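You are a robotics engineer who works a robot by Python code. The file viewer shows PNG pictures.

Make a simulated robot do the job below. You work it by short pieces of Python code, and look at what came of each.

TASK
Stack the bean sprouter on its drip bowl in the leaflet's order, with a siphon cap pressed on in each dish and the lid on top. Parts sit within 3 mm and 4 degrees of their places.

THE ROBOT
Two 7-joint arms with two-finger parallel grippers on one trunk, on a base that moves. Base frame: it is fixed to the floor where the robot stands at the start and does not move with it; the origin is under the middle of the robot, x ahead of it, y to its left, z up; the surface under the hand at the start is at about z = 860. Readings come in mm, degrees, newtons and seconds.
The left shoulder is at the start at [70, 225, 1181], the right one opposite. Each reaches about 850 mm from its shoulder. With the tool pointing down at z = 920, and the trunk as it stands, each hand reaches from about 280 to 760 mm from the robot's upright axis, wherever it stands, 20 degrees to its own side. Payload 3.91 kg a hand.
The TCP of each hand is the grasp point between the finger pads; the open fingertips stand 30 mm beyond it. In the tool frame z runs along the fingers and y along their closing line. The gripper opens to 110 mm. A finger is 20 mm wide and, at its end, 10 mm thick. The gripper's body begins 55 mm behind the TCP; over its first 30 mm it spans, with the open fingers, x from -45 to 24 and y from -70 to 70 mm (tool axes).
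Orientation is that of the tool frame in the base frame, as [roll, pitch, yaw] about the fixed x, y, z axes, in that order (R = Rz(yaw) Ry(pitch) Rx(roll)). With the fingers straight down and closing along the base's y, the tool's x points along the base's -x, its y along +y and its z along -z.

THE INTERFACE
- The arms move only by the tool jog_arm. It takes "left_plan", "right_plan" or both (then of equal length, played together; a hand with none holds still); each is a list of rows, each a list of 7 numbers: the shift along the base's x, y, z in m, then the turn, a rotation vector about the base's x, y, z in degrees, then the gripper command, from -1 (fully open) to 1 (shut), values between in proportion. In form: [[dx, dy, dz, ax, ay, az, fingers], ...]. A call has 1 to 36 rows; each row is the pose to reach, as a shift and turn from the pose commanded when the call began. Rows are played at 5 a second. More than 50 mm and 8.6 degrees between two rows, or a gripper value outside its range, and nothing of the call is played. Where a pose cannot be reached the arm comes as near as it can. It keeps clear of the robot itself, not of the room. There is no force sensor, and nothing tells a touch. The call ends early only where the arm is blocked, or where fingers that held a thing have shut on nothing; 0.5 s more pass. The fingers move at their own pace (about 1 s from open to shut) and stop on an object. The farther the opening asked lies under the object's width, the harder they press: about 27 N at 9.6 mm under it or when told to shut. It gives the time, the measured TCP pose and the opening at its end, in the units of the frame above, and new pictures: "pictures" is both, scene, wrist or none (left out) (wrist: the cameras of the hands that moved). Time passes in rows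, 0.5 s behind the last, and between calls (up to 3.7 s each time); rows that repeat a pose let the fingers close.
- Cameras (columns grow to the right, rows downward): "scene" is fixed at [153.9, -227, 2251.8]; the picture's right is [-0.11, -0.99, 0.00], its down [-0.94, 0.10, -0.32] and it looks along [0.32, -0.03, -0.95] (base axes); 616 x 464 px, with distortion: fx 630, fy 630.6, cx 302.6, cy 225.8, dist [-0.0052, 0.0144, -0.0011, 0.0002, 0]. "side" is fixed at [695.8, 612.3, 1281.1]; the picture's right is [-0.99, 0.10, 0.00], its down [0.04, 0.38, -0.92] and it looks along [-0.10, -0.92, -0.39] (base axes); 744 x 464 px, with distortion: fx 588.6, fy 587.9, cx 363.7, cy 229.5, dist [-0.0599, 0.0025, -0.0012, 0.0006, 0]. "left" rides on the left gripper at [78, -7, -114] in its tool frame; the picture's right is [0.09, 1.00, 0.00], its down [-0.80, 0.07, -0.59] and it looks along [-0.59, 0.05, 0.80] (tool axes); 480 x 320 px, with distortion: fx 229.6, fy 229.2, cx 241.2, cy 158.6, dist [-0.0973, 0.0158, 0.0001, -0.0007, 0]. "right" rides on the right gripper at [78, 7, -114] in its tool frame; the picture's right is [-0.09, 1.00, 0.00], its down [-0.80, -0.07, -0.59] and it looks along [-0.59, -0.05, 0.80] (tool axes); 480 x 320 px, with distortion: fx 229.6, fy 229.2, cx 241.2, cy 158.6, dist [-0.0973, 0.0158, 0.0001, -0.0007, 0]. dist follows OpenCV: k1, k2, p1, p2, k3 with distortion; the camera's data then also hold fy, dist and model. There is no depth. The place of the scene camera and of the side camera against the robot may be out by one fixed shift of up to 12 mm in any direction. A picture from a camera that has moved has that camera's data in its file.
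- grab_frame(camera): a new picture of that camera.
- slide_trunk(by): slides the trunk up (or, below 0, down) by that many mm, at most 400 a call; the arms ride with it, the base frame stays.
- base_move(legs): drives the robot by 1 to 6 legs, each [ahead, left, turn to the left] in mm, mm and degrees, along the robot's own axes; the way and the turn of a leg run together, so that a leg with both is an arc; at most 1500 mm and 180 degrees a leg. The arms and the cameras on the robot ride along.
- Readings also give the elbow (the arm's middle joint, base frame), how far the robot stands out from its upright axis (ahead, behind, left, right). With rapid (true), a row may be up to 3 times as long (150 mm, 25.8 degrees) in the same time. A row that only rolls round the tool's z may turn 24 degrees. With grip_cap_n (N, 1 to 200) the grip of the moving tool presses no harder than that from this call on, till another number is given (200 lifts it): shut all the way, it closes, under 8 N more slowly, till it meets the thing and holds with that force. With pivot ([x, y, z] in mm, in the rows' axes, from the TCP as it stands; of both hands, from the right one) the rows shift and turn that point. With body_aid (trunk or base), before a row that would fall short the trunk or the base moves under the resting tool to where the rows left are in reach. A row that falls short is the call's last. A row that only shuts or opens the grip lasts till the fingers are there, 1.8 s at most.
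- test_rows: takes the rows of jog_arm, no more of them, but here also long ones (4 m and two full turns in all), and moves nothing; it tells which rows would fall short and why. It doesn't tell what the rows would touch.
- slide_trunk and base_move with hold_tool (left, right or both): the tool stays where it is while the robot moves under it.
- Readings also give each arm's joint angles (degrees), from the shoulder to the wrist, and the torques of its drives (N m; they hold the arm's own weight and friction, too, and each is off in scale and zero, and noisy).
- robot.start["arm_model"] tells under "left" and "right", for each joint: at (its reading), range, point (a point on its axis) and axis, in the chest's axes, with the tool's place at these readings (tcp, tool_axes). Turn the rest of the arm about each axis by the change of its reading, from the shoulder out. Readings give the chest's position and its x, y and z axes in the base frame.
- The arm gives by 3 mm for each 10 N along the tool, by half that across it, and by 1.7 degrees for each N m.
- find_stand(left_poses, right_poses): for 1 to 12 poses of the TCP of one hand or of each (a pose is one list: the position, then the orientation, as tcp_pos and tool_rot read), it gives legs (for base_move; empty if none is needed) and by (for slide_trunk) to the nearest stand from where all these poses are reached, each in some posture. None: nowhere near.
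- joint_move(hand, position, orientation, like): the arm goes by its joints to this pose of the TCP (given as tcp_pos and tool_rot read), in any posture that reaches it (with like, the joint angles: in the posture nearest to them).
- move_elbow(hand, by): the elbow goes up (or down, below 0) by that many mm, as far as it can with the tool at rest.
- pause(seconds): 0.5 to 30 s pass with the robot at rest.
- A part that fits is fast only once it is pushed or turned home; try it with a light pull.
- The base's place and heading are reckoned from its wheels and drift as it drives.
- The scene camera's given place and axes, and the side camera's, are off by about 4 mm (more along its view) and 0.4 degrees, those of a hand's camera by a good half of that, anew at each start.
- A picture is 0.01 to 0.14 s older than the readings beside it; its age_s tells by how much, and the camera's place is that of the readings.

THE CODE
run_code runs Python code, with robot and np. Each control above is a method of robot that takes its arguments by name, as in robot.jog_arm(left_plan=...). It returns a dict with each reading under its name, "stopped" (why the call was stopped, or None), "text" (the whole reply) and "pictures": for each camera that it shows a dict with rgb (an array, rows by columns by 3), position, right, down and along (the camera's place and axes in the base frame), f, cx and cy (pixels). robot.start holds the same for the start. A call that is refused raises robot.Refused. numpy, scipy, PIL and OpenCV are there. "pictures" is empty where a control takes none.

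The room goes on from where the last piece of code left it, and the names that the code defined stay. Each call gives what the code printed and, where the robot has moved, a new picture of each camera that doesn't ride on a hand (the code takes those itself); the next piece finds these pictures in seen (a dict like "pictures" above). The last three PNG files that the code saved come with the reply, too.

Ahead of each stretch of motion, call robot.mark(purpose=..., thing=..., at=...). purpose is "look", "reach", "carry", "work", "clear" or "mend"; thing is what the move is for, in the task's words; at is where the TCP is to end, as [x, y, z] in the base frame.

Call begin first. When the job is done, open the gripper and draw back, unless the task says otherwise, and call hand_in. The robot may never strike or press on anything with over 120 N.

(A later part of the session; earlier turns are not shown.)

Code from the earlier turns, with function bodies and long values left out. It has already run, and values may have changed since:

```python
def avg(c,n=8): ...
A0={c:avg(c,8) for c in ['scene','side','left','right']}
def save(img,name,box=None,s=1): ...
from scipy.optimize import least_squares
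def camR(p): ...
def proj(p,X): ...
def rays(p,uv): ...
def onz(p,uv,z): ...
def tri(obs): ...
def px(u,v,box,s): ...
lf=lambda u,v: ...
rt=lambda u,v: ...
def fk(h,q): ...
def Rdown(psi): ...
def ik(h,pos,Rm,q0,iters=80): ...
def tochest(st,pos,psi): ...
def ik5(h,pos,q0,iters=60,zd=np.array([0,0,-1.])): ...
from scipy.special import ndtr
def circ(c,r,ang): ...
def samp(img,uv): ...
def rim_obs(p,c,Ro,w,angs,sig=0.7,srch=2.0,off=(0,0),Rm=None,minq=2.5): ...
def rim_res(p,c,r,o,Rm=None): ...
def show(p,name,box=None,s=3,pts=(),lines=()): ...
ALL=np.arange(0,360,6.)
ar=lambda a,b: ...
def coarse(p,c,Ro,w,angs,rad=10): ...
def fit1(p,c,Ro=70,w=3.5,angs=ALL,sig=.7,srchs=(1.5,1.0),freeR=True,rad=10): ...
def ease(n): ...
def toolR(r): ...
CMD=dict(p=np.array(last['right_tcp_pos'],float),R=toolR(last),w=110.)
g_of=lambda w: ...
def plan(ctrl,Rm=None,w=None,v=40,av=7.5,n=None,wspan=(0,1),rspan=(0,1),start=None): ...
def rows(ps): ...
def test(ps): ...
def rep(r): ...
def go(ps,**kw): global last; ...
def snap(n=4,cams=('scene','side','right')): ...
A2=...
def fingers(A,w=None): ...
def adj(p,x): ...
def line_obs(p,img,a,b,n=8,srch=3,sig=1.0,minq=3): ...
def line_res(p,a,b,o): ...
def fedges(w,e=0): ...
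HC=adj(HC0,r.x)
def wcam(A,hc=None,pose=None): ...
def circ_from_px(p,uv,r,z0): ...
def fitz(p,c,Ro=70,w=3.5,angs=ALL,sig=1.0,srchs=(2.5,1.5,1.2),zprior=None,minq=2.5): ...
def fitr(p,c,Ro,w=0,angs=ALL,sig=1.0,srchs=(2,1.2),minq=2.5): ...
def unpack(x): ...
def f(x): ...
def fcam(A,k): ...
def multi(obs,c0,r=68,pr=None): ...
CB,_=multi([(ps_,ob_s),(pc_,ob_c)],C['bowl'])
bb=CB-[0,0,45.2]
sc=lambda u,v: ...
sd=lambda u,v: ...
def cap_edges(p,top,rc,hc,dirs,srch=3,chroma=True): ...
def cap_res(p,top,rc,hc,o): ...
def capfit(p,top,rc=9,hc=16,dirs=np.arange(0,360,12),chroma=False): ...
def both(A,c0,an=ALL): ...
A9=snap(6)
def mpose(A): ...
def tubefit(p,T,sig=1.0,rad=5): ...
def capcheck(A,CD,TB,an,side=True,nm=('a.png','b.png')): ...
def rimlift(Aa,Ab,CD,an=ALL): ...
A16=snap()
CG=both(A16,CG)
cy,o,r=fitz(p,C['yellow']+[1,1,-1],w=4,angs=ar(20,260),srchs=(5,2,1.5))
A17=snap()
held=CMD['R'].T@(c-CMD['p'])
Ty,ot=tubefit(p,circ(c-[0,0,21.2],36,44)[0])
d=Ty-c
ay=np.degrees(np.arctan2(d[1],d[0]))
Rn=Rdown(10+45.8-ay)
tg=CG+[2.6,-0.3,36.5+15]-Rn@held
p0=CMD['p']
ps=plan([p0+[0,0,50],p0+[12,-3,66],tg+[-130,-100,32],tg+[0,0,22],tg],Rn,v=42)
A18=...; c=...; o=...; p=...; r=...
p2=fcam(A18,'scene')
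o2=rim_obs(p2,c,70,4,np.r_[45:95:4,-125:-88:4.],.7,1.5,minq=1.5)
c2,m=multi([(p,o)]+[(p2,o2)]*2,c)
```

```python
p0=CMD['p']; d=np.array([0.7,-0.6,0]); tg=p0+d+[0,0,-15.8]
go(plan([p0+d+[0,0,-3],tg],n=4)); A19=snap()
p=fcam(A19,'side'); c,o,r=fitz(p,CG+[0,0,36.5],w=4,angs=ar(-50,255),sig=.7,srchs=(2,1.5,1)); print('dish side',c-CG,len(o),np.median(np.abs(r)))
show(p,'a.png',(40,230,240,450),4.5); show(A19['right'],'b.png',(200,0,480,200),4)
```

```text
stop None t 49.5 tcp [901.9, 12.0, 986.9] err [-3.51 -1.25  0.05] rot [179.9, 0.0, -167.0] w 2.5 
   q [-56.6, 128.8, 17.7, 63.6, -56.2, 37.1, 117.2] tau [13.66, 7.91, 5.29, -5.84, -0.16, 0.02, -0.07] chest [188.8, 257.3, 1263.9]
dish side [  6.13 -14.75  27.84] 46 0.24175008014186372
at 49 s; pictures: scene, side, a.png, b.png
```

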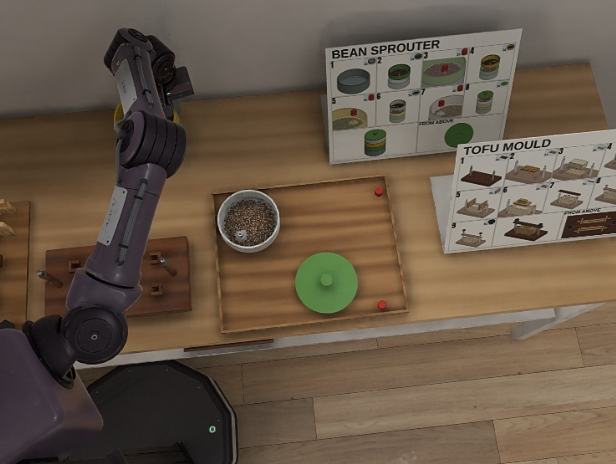

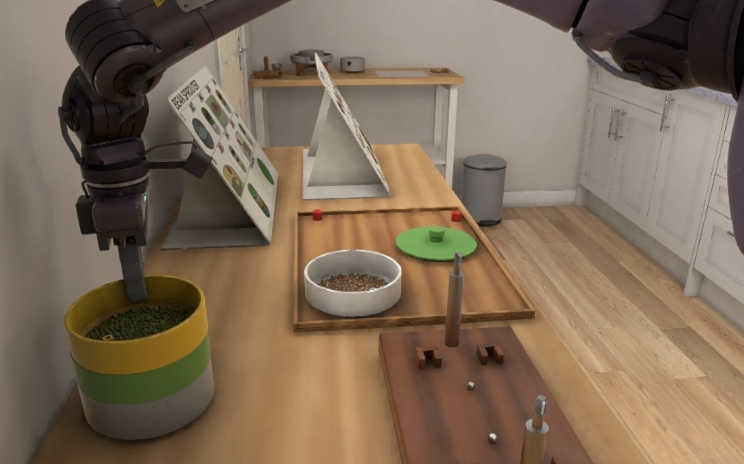

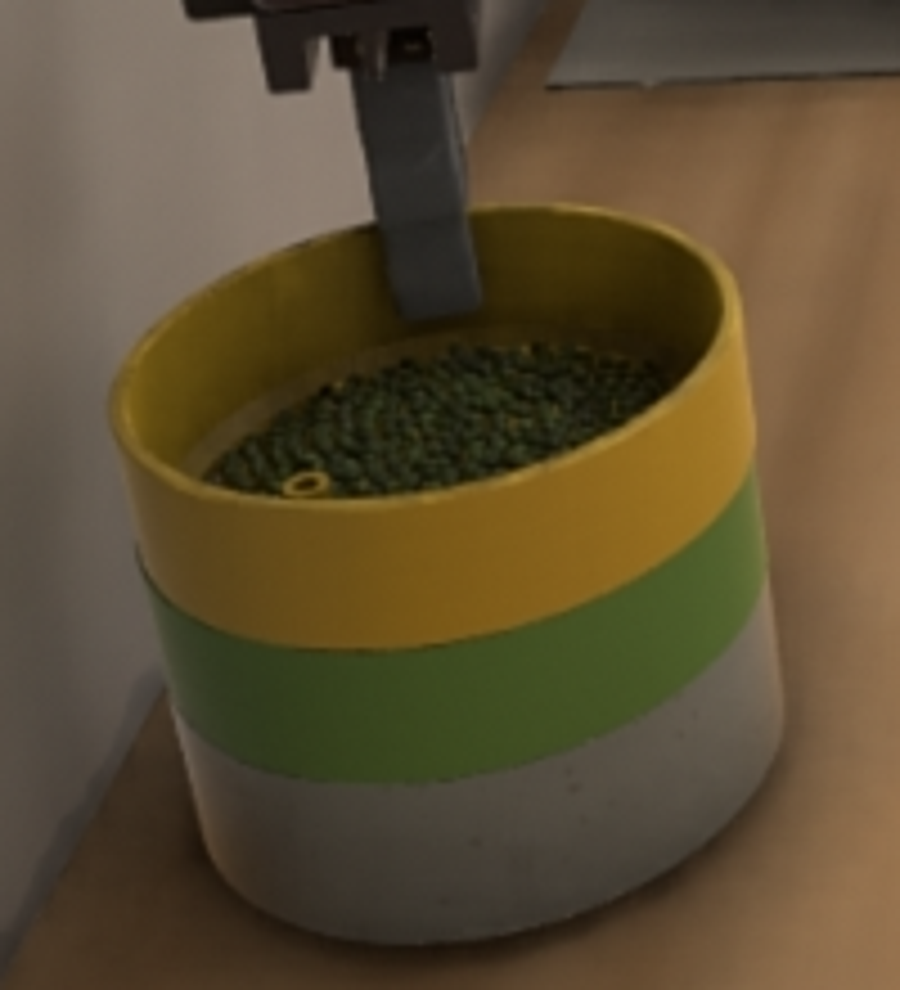

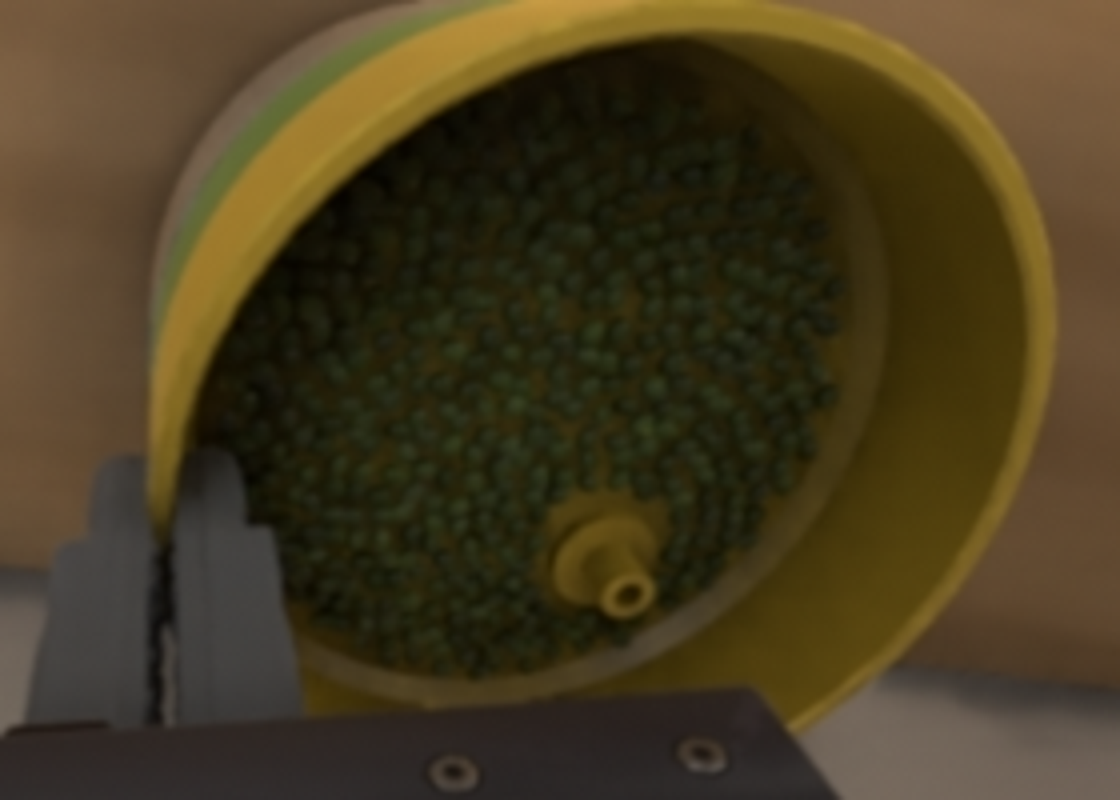

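```python
def sil(p,c,z0,z1):
    """lateral offset (mm, + = picture's left) of a 70 mm wall's outline from centre c"""
    d=p['position'][:2]-c[:2]; D=np.linalg.norm(d); a0=np.degrees(np.arctan2(d[1],d[0])); da=np.degrees(np.arccos(70/D)); out=[]
    for s in(-1,1):
        a=a0+s*da; f=lambda r:(circ((*c[:2],z0),r,a)[0],circ((*c[:2],z1),r,a)[0])
        o=line_obs(p,p['rgb'],*f(70),n=8,srch=4,sig=.7,minq=1.5)
        if len(o)==0: out.append(np.nan); continue
        r0=line_res(p,*f(70),o); r1=line_res(p,*f(71),o); out.append(-s*np.median(r0/(r0-r1)))
    return np.array(out)
for A,up in((A18,16),(A19,0)):
    p=fcam(A,'side'); print('bowl',sil(p,CB,870,900),'green',sil(p,CB,913,938),'yellow',sil(p,CB,950+up,975+up))
    c,Ro,o,r=fit1(p,CG+[0,0,36.5+up],w=4,angs=ar(-50,255),freeR=False,rad=6,srchs=(1,.8)); print(c-CG,len(o),np.median(np.abs(r)))
show(p,'a.png',(40,230,240,450),4.5,o[:,1:3])
```

```text
bowl [ 0.69 -0.16] green [-0.18  2.24] yellow [-1.04 -0.88]
[-0.87  0.82 52.5 ] 50 0.18597218369029644
bowl [ 0.74 -0.16] green [-0.75  1.64] yellow [-2.12 -1.8 ]
[-1.92  0.68 36.5 ] 47 0.16641100177081736
at 49 s; pictures: a.png
```

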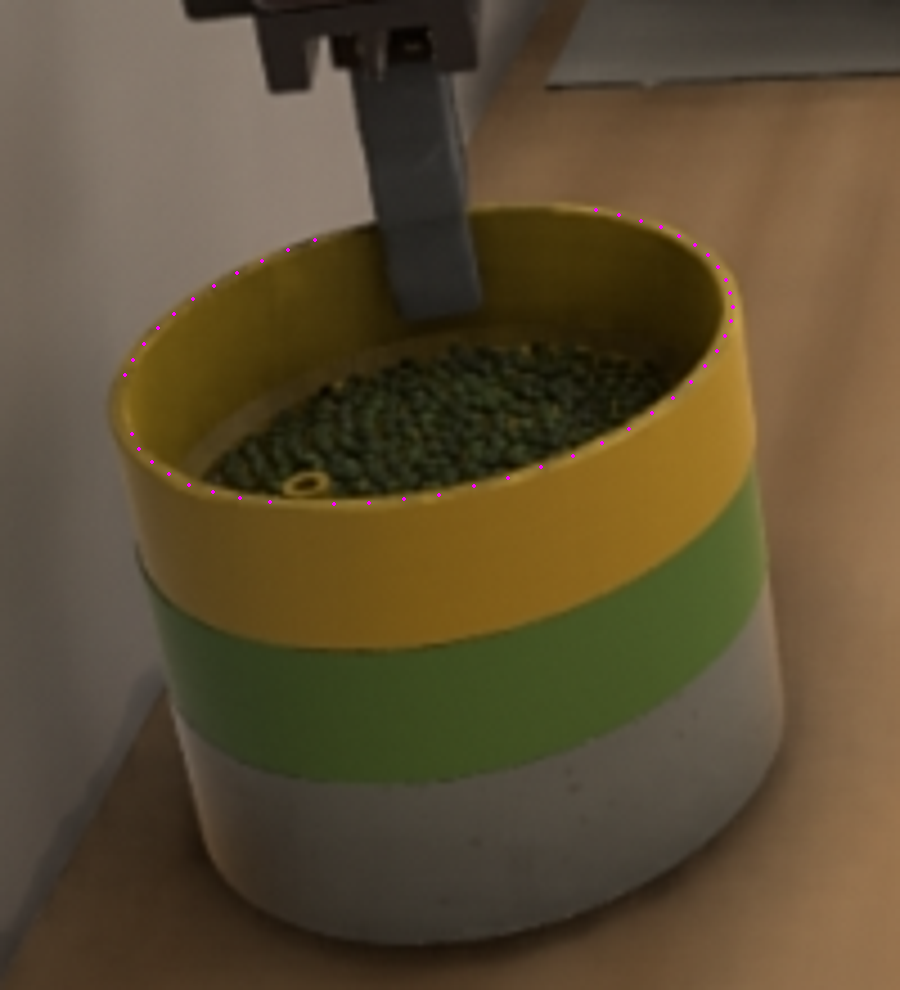

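```python
go([dict(CMD,p=CMD['p']+[1.9,-0.9,0])]); A20=snap()
p=fcam(A20,'side'); print('bowl',sil(p,CB,870,900),'green',sil(p,CB,913,938),'yellow',sil(p,CB,950,975))
c,Ro,o,r=fit1(p,CG+[0,0,36.5],w=4,angs=ar(-50,255),freeR=False,rad=6,srchs=(1,.8)); print(c-CB,len(o),np.median(np.abs(r)))
show(p,'a.png',(40,230,240,450),4.5,o[:,1:3])
```

```text
stop None t 50.0 tcp [904.9, 11.9, 989.0] err [-2.41 -0.45  2.15] rot [179.9, -0.1, -167.0] w 2.5 
   q [-57.1, 129.2, 17.7, 62.7, -56.1, 37.7, 117.0] tau [14.12, 7.82, 5.6, -5.44, 0.01, -0.11, -0.02] chest [188.8, 257.3, 1263.9]
bowl [ 0.69 -0.21] green [-0.7   1.76] yellow [-0.96 -0.41]
[-0.12 -0.33 72.95] 46 0.2425910301255627
at 50 s; pictures: scene, side, a.png
```

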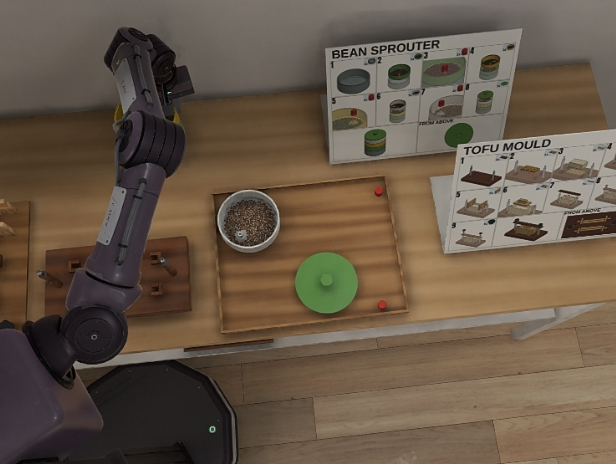

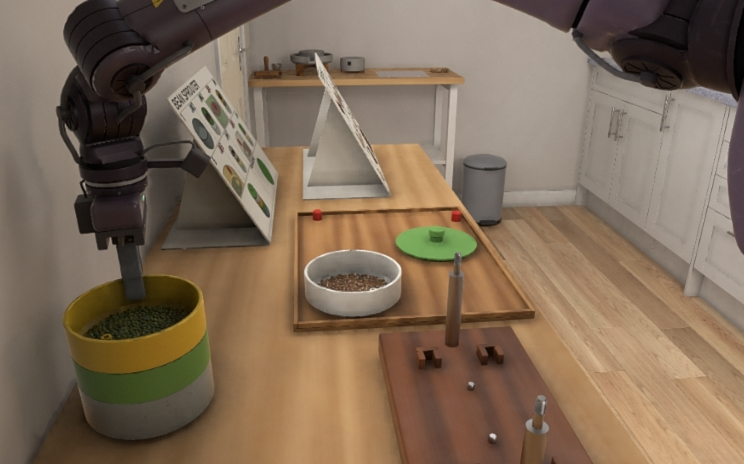

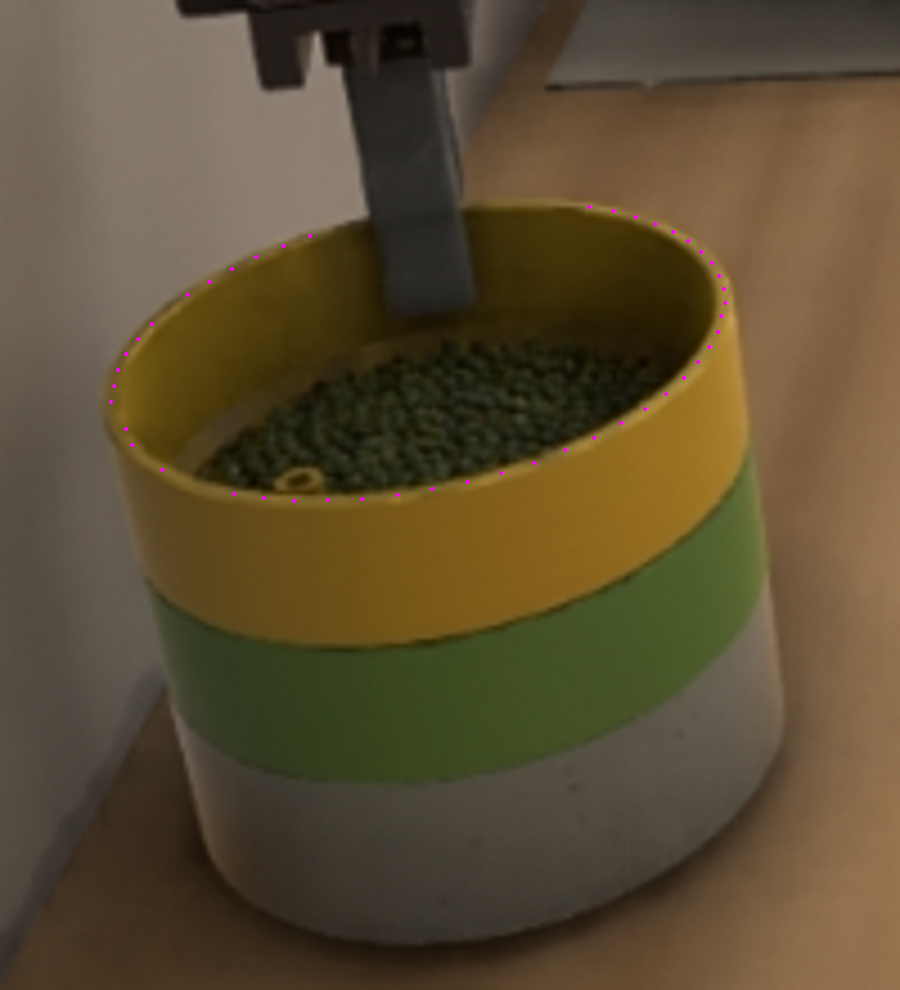

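```python
p0=CMD['p']+[0,0,-.4]; ps1=[dict(CMD,p=p0,w=27)]*1
ps1=[dict(CMD,w=27)]; p0=CMD['p']
tg=np.array([427.0,-414.2,926])
ps=plan([p0+[0,0,40],p0+[-15,-14,50],tg+[90,80,60],tg+[0,0,30],tg],3,27,v=48,start=ps1[-1],rspan=(.1,1))
print(np.array([q['p'] for q in ps]).round(0).tolist())
if test(ps1+ps+[dict(ps[-1],p=tg+[0,0,-28])]):
    robot.mark(purpose='clear',thing='yellow dish',at=list(map(float,p0))); go(ps1)
    A21=snap()
    robot.mark(purpose='reach',thing='siphon cap',at=list(map(float,tg-[0,0,26])))
    go(ps); A22=snap(6); p=wcam(A22,pose=mpose(A22)); pts=[]
    for z in(878,880,882):
        top,rc,hc,o,m=capfit(p,(427,-414,z)); print(top,rc,hc,m)
    show(p,'a.png',None,2.5,o[:,:2]); show(A22['side'],'b.png',(400,140,520,260),7)
    CY=both(A22,CG+[0,-.5,36.5])
```

```text
[[907.0, 12.0, 991.0], [907.0, 12.0, 1003.0], [905.0, 10.0, 1022.0], [890.0, -4.0, 1033.0], [866.0, -24.0, 1031.0], [840.0, -48.0, 1028.0], [810.0, -75.0, 1025.0], [778.0, -103.0, 1021.0], [744.0, -133.0, 1017.0], [709.0, -164.0, 1012.0], [673.0, -196.0, 1007.0], [638.0, -227.0, 1002.0], [603.0, -258.0, 997.0], [569.0, -288.0, 991.0], [537.0, -317.0, 986.0], [507.0, -343.0, 980.0], [481.0, -366.0, 974.0], [458.0, -386.0, 966.0], [441.0, -402.0, 955.0], [430.0, -411.0, 941.0], [427.0, -414.0, 930.0], [427.0, -414.0, 926.0]]
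24 rows: every row is in reach
stop None t 50.8 tcp [904.8, 11.9, 988.7] err [-2.51 -0.45  1.85] rot [179.9, -0.1, -167.0] w 27.5 
   q [-57.3, 129.2, 17.7, 62.6, -56.0, 37.9, 117.0] tau [13.37, 7.51, 5.14, -5.49, -0.11, -0.02, -0.05] chest [188.6, 257.4, 1263.9]
stop None t 56.2 tcp [425.5, -415.2, 928.4] err [-1.5 -1.   2.4] rot [-179.8, -0.2, -177.0] w 27.5 
   q [48.8, 131.3, -124.7, 78.5, -24.8, 36.1, 77.5] tau [-7.75, 11.02, 3.45, -5.55, -0.21, -0.11, 0.01] chest [184.8, 255.2, 1262.0]
[ 425.92 -417.19  878.  ] 8.88612892218756 17.28079961138864 0.12159254336137337
[ 425.01 -417.11  880.  ] 8.783130943872052 17.01651555013003 0.1279826094204708
[ 424.1  -417.04  882.  ] 8.666754259464179 16.897557667796598 0.13084590093092174
rim-bowl [-0.27  0.09 72.36] 60 60 0.1 tilt [-0.07  0.22]
at 56 s; pictures: scene, side, a.png, b.png
```

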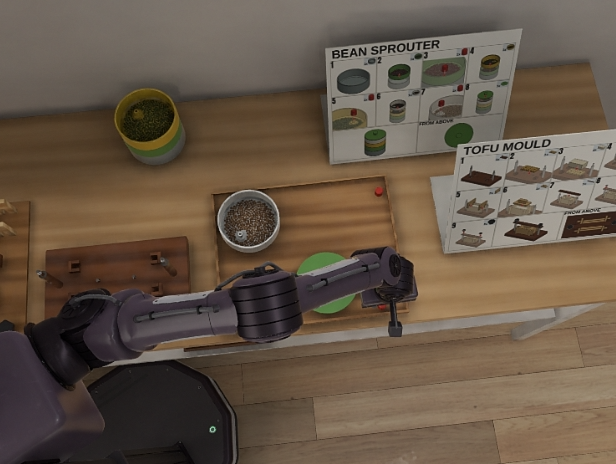

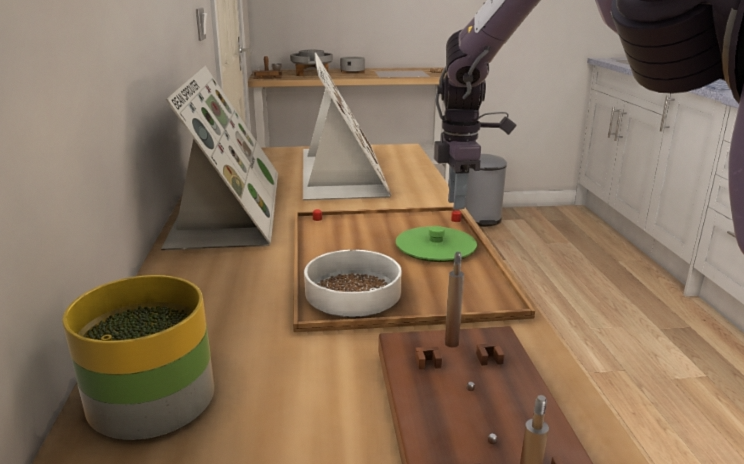

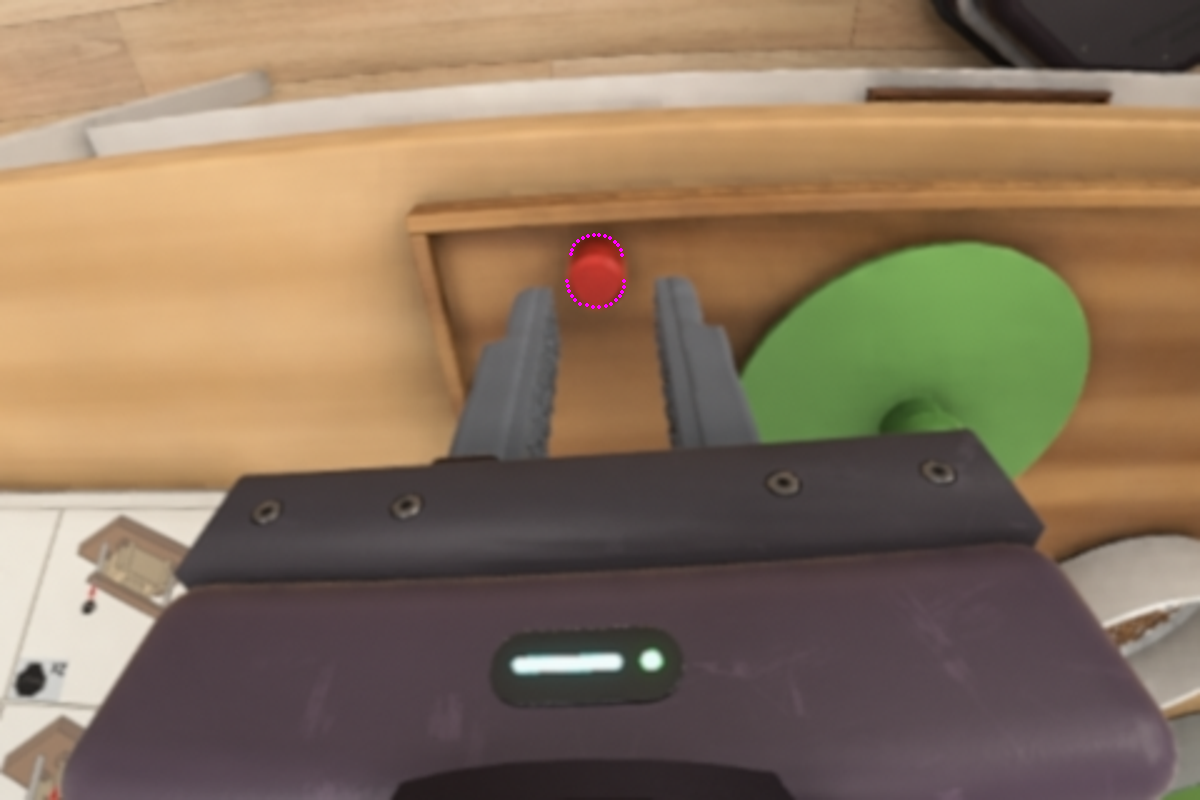

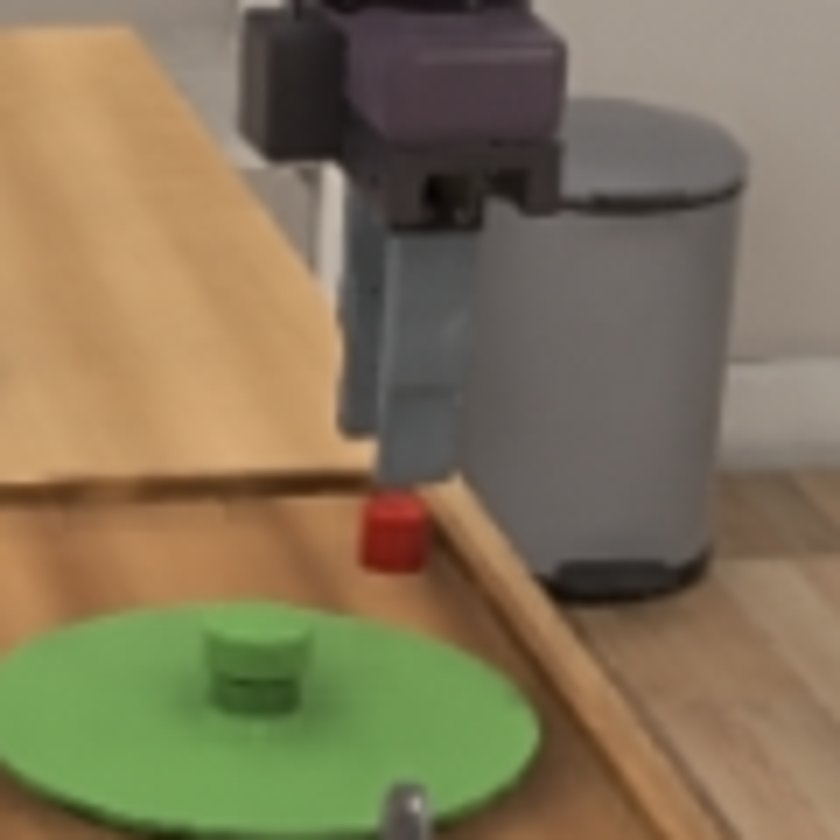

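```python
L0=np.array([488.7,-298.2,873]); 
pS=fcam(A18,'side'); pC=fcam(A18,'scene'); c=L0.copy()
for sr in(3,1.5):
    o=rim_obs(pS,c,70,0,ar(-190,-10),.7,sr); o2=rim_obs(pC,c,70,0,ALL,.7,sr); c,m=multi([(pS,o),(pC,o2)],c,70)
LID=c; print('lid edge fixed',LID,m,len(o),len(o2))
for A,an in((A2,ar(-200,0)),(A16,ar(-120,130)),(A17,ar(-120,130)),(A22,ar(90,260))):
    p=wcam(A,pose=mpose(A)); c,o,r=fitz(p,LID+[0,0,-2],w=0,angs=an,srchs=(5,2,1.5)); print(c-LID,len(o),np.median(np.abs(r)))
show(p,'a.png',(280,80,460,200),6,o[:,1:3]); show(pS,'b.png',(385,215,490,270),11)
```

```text
lid edge fixed [ 488.31 -298.04  874.38] 0.08217831847468957 30 60
[ 0.29  0.86 -2.05] 34 0.052791453255329225
[ 0.32 -0.18 -1.66] 42 0.10067207336422795
[-0.49  0.03 -1.95] 42 0.14634351931269213
[-0.45 -1.73 -3.17] 28 0.09589573934256168
at 56 s; pictures: a.png, b.png
```

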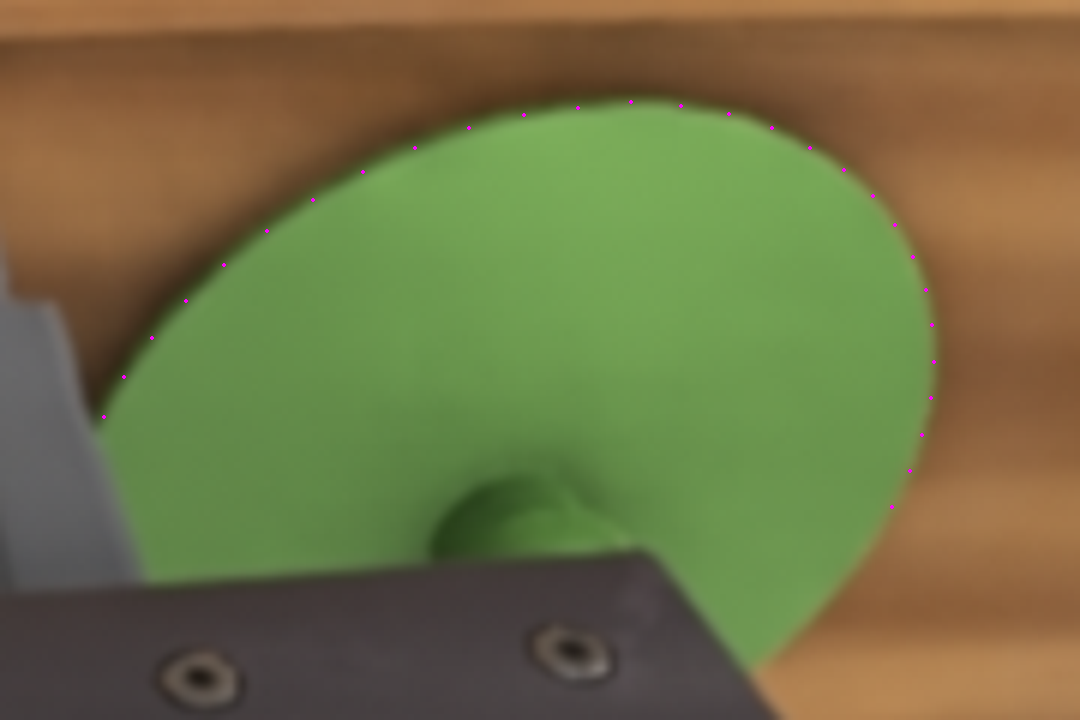

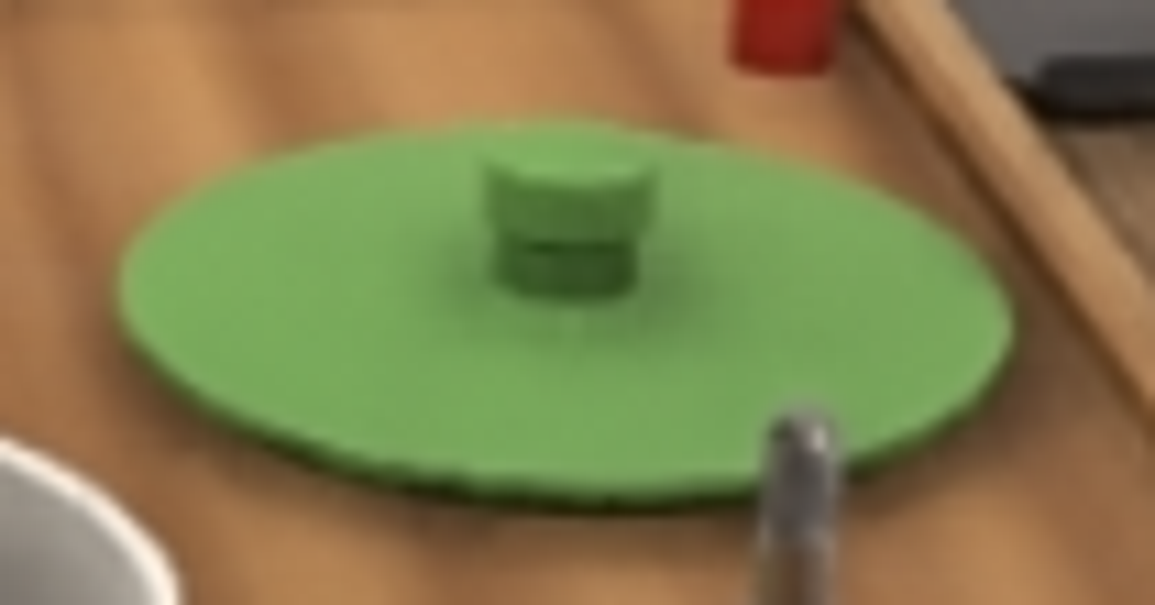

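```python
tg=np.array([425.3,-417.0,898.5])
ps=plan([tg+[0,0,18],tg],n=3); ps+=[dict(ps[-1],w=0)]
go(ps); A23=snap(6); p=wcam(A23,pose=mpose(A23))
c,o,r=fitz(p,LID+[0,-1,-2],w=0,angs=ar(110,250),srchs=(5,2,1.5)); print('lid shift',c-LID,len(o),np.median(np.abs(r)))
def cap_in_hand(A,zb):
    q=dict(HC,rgb=A['right']['rgb']); F=np.diag([1.,-1,-1]); R=camR(HC)@F; q.update(position=F@HC['position'],right=R[0],down=R[1],along=R[2])
    top=np.array([0,0,-(zb-16)])
    o=cap_edges(q,top,8.8,16,np.r_[50:131:10,230:311:10],4,False)
    s=least_squares(lambda x:cap_res(q,np.r_[x[:2],top[2]],8.8+x[2],16,o),[0,0,0],loss='soft_l1',f_scale=.2); return s.x,np.median(np.abs(s.fun))
print(cap_in_hand(A9,34.7),cap_in_hand(A23,34.7))
show(p,'a.png',(190,60,300,160),9); show(A23['side'],'b.png',(420,170,490,240),12)
ph=wcam(A21,pose=mpose(A21)); cy6,o,r=fitz(ph,CY+[3,0,0],w=4,angs=ar(65,255),srchs=(4,2,1.5)); Ty,ot=tubefit(ph,circ(cy6-[0,0,21.2],36,46)[0]); print(cy6-CY,Ty,Ty-cy6)
```

```text
stop None t 57.8 tcp [424.0, -419.1, 899.9] err [-1.3 -2.1  1.4] rot [-179.9, -0.1, -176.9] w 16.8 
   q [54.0, 128.3, -129.9, 75.0, -23.3, 35.1, 77.6] tau [-7.62, 9.86, 3.34, -5.26, -0.03, -0.16, -0.01] chest [184.9, 255.2, 1262.0]
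lid shift [-1.61 -0.28 -2.99] 24 0.1507487901803693
(array([ 0.56, -0.08, -0.03]), np.float64(0.09502101384262573)) (array([1.02, 0.03, 0.15]), np.float64(0.11965993943106668))
[ 4.61 -0.92 -0.61] [914.15 103.29 958.12] [ 25.56  25.87 -21.2 ]
at 58 s; pictures: scene, side, a.png, b.png
```

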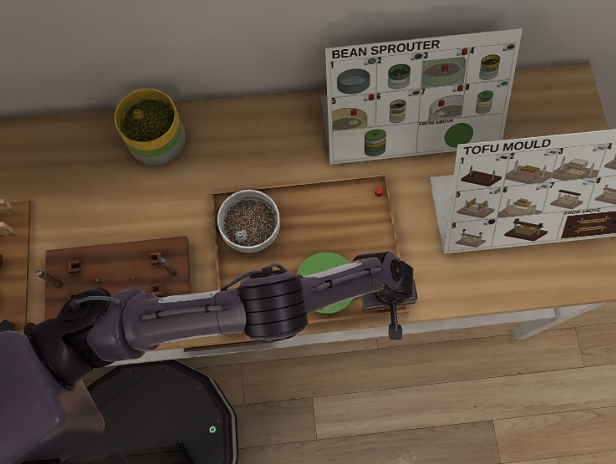

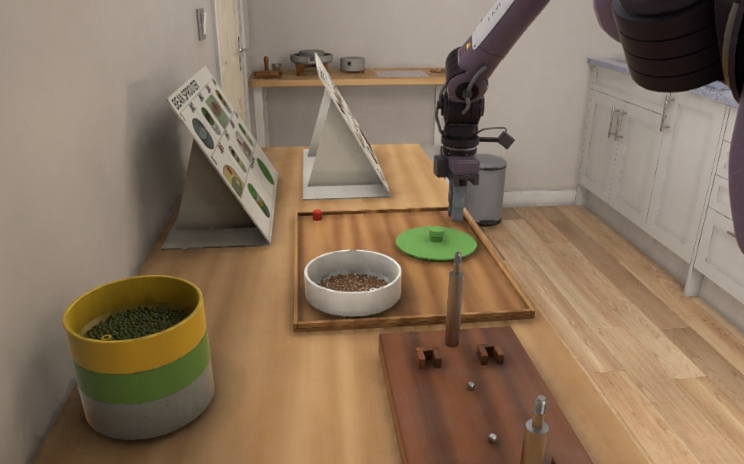

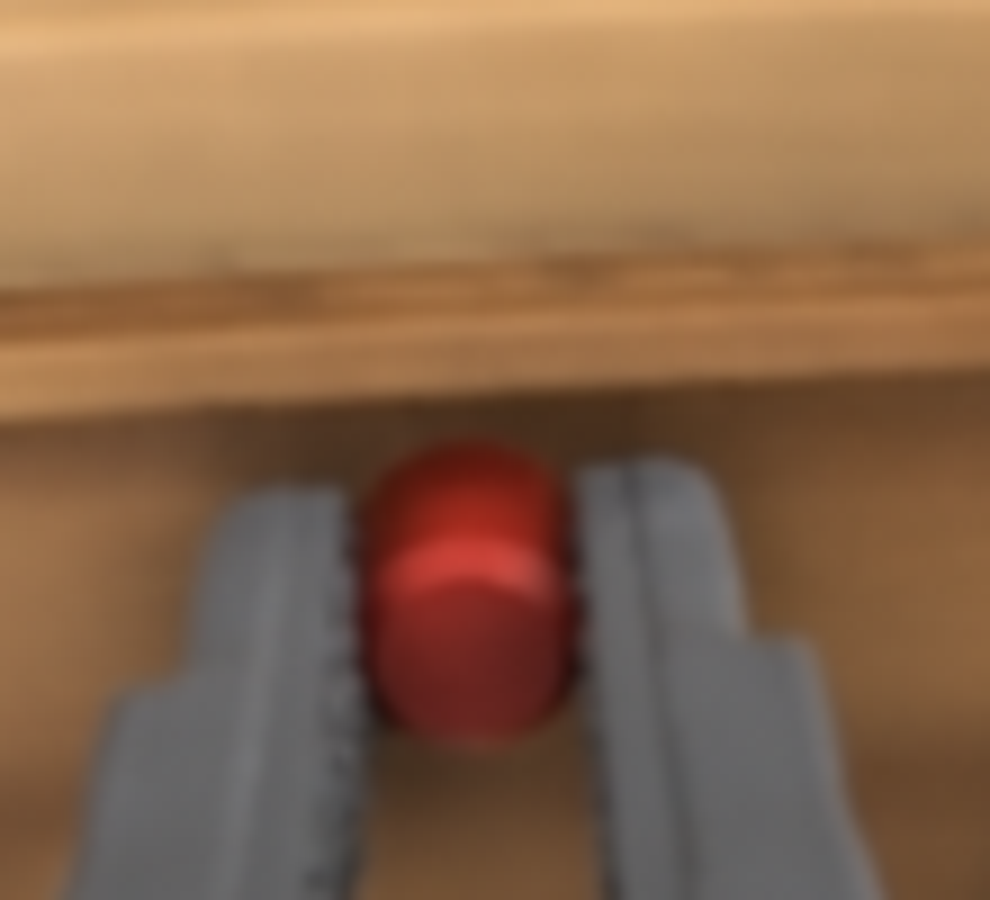

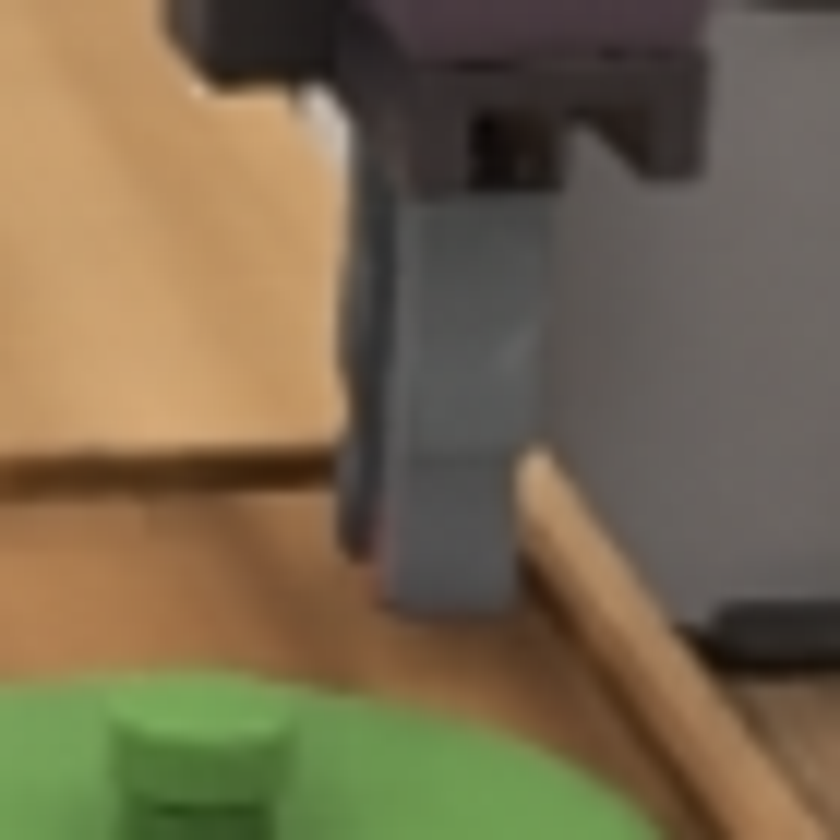

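```python
capb=np.array([0.6,0,35.3]); p0=CMD['p']; Rn=Rdown(28)
tg=np.array([912.8,103.8,958.4+33])-Rn@capb
ps=plan([p0+[0,0,40],p0+[35,37,72],tg+[-110,-120,22],tg+[0,0,18],tg],Rn,v=48)
print(np.array([q['p'] for q in ps]).round(0).tolist())
if test(ps+[dict(ps[-1],p=tg-[0,0,55])]):
    robot.mark(purpose='carry',thing='siphon cap onto the tube of the yellow dish',at=list(map(float,tg-[0,0,45])))
    go(ps); A24=snap(6)
    A=A24; ph=wcam(A,pose=mpose(A))
    c,o,r=fitz(ph,CY+[3,0,0],w=4,angs=ar(80,330),srchs=(4,2,1.5)); sh=c-CY; print('rim in cmd',c,sh,len(o),np.median(np.abs(r)))
    pS=fcam(A,'side'); pS['position']=pS['position']+sh
    T1,ot=tubefit(ph,c+[25.5,25.8,-21.2]); T2,ot2=tubefit(pS,T1,.7,3); T3,m=multi([(ph,ot),(pS,ot2)],T1,3.8); print('tube',T1,T2,T3,T3-c,m)
    print('cap bottom',A['cmd']['p']+A['R']@capb)
    show(ph,'a.png',None,2.5,np.r_[o[:,1:3],ot[:,1:3]]); show(pS,'b.png',(40,220,190,370),6,ot2[:,1:3])
```

```text
[[425.0, -417.0, 902.0], [426.0, -416.0, 914.0], [429.0, -413.0, 931.0], [439.0, -403.0, 950.0], [457.0, -384.0, 962.0], [479.0, -360.0, 970.0], [505.0, -333.0, 978.0], [532.0, -303.0, 986.0], [562.0, -272.0, 993.0], [593.0, -239.0, 1001.0], [625.0, -205.0, 1008.0], [657.0, -171.0, 1015.0], [690.0, -136.0, 1022.0], [722.0, -102.0, 1029.0], [753.0, -69.0, 1035.0], [783.0, -37.0, 1040.0], [811.0, -7.0, 1044.0], [837.0, 20.0, 1046.0], [860.0, 45.0, 1047.0], [879.0, 67.0, 1045.0], [895.0, 84.0, 1042.0], [907.0, 97.0, 1037.0], [913.0, 103.0, 1030.0], [913.0, 104.0, 1027.0]]
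25 rows: every row is in reach
stop None t 63.5 tcp [911.3, 104.3, 1026.5] err [-2.03  0.22 -0.2 ] rot [179.8, 0.1, -152.3] w 16.5 
   q [-54.9, 140.2, 17.2, 65.3, -53.8, 42.9, 114.2] tau [15.98, 5.7, 4.76, -5.58, -0.09, -0.11, -0.01] chest [188.4, 259.1, 1263.1]
rim in cmd [887.9   79.21 975.71] [ 3.93  0.88 -4.23] 24 0.194569726611111
tube [914.64 103.84 954.51] [912.96 105.57 954.51] [914.85 103.98 953.45] [ 26.95  24.77 -22.26] 0.2451120720334449
cap bottom [912.8  103.94 991.4 ]
at 64 s; pictures: scene, side, a.png, b.png
```

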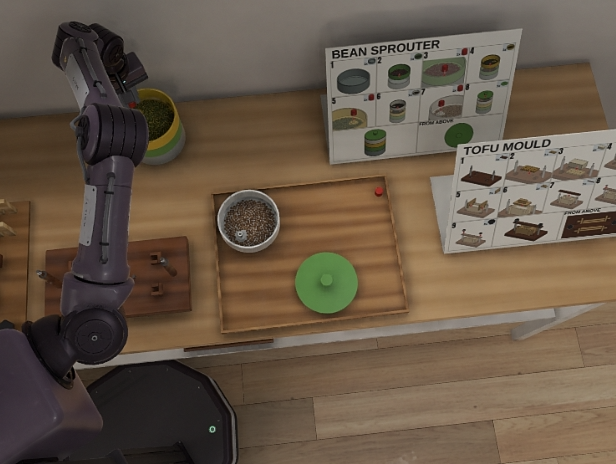

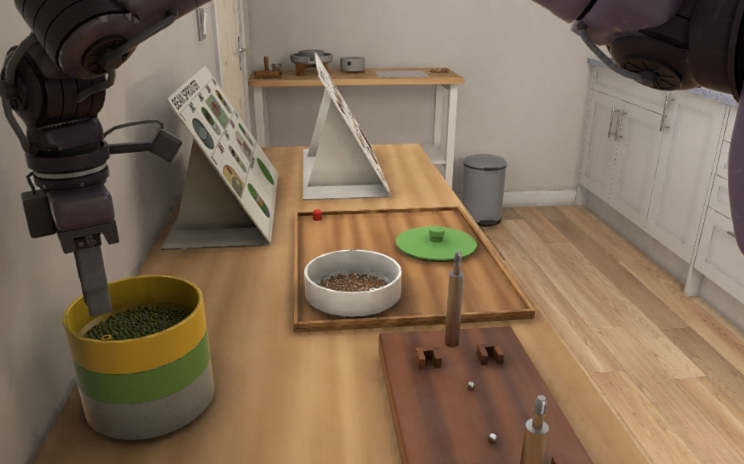

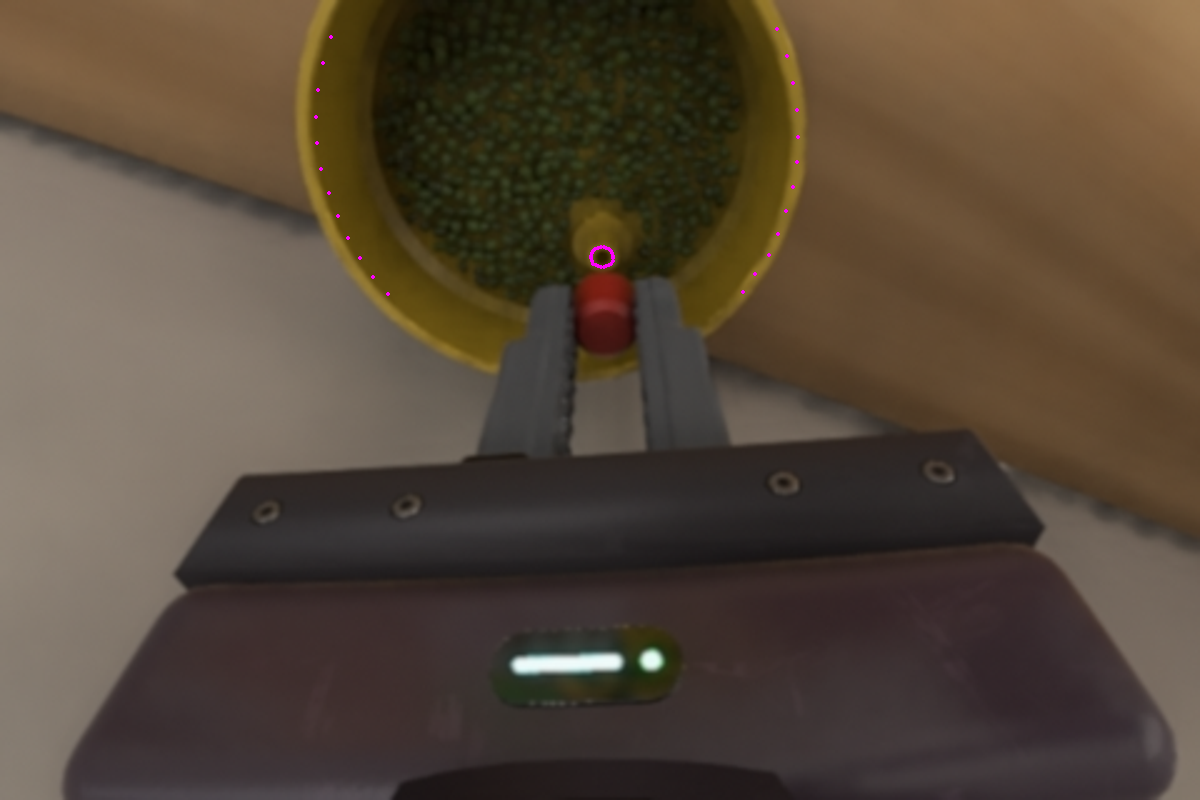

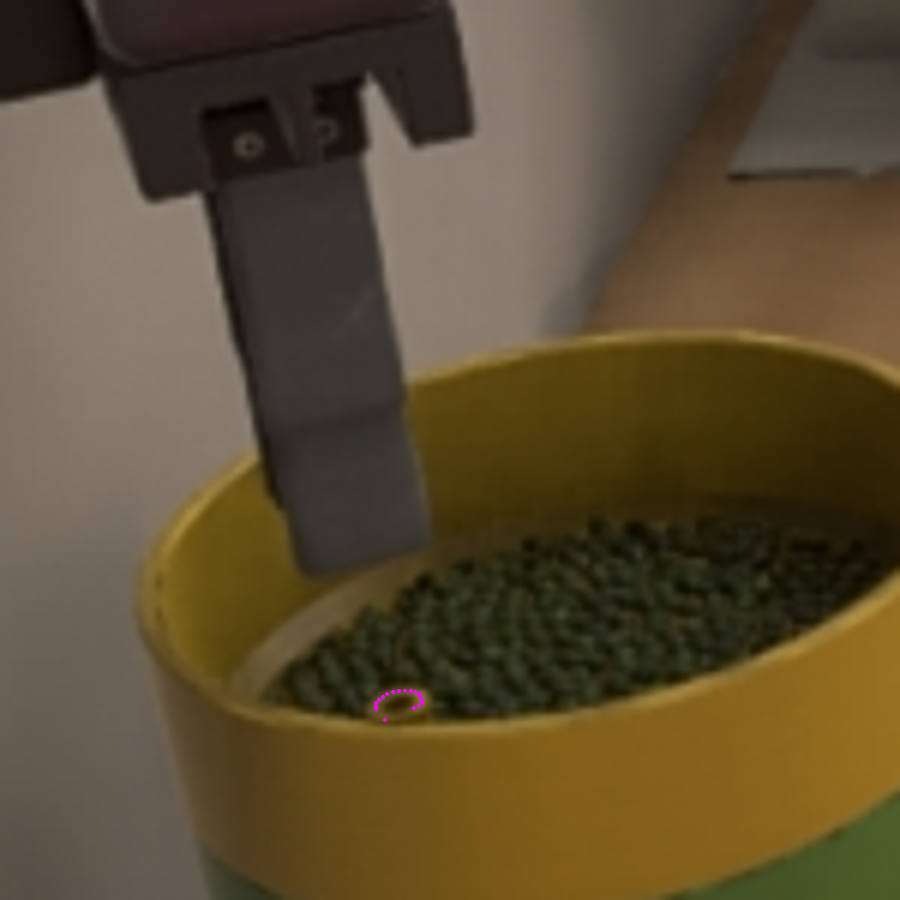

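```python
def rim_obs(p,c,Ro,w,angs,sig=0.7,srch=2.0,off=(0,0),Rm=None,minq=2.0):
    img=np.asarray(p['rgb'],float); out=[]
    def C(r,a): return proj(p,circ(c,r,a))+off
    for a in angs:
        aa=a+np.linspace(-1,1,5)*min(12,2.5*68/Ro)
        m=C(Ro-w/2,aa); t=m[3]-m[1]; t/=np.linalg.norm(t); n=np.array([t[1],-t[0]])
        d=(C(Ro+.5,a)-C(Ro-.5,a))[0]
        if d@n<0:n=-n
        hw=(d@n)*w/2
        if not(6<m[2,0]<img.shape[1]-7 and 6<m[2,1]<img.shape[0]-7): continue
        L=hw+2.2*sig+0.7; st=0.1
        s=np.arange(-L-srch,L+srch+1e-6,st)
        prof=samp(img,m[:,None,:]+s[None,:,None]*n).mean(0)
        N=int(2*L/st); x=(np.arange(N)-(N-1)/2)*st
        B=np.c_[ndtr((x+hw)/sig),ndtr((x-hw)/sig)] if w>0 else np.c_[ndtr(x/sig)]
        B=B-B.mean(0); Q,_=np.linalg.qr(B)
        W=np.lib.stride_tricks.sliding_window_view(prof,N,0); W=W-W.mean(2,keepdims=True)
        tot=(W**2).sum((1,2)); ex=((W@Q)**2).sum((1,2)); scv=ex/(tot-ex+N*3*3.0); sc2=scv
        if w>0:
            co=W@np.linalg.pinv(B).T
            sc2=scv*np.clip(co[:,:,0].mean(1)/8,0,1)*np.clip(np.linalg.norm(co[:,:,1],axis=1)/12,.4,1)
        k=sc2.argmax()
        if k in(0,len(scv)-1) or sc2[k]<minq: continue
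        out.append((a,*(m[2]+(s[k]+(N-1)/2*st)*n),*n,scv[k]))
    return np.array(out).reshape(-1,6)
c,o,r=fitz(ph,CY+[3,0,0],w=4,angs=ar(80,360),srchs=(3,2,1.5)); sh=c-CY; print('rim in cmd',c,sh,len(o),np.median(np.abs(r)))
pS=fcam(A,'side'); pS['position']=pS['position']+sh
T1,ot=tubefit(ph,c+[25.5,25.8,-21.2]); T2,ot2=tubefit(pS,T1,.7,3); T3,m=multi([(ph,ot),(pS,ot2)],T1,3.8); print('tube',T1,T2,T3,T3-c,m)
print('cap bottom',A['cmd']['p']+A['R']@capb, cap_in_hand(A24,34.7))
show(ph,'a.png',(100,0,340,170),5,np.r_[o[:,1:3],ot[:,1:3]])
Af=dict(A,tcp=A['cmd']['p']); show(pS,'b.png',(60,260,140,350),11,ot2[:,1:3],[proj(pS,l) for l in fingers(Af)[5:]])
```

```text
rim in cmd [887.47  77.2  980.59] [ 3.5  -1.13  0.66] 29 0.1342907408339904
tube [912.78 103.08 959.39] [912.51 103.66 959.39] [912.85 103.11 959.04] [ 25.38  25.92 -21.55] 0.13235141617199453
cap bottom [912.8  103.94 991.4 ] (array([ 1.67, -0.16,  0.27]), np.float64(0.47782723629905766))
at 64 s; pictures: a.png, b.png
```

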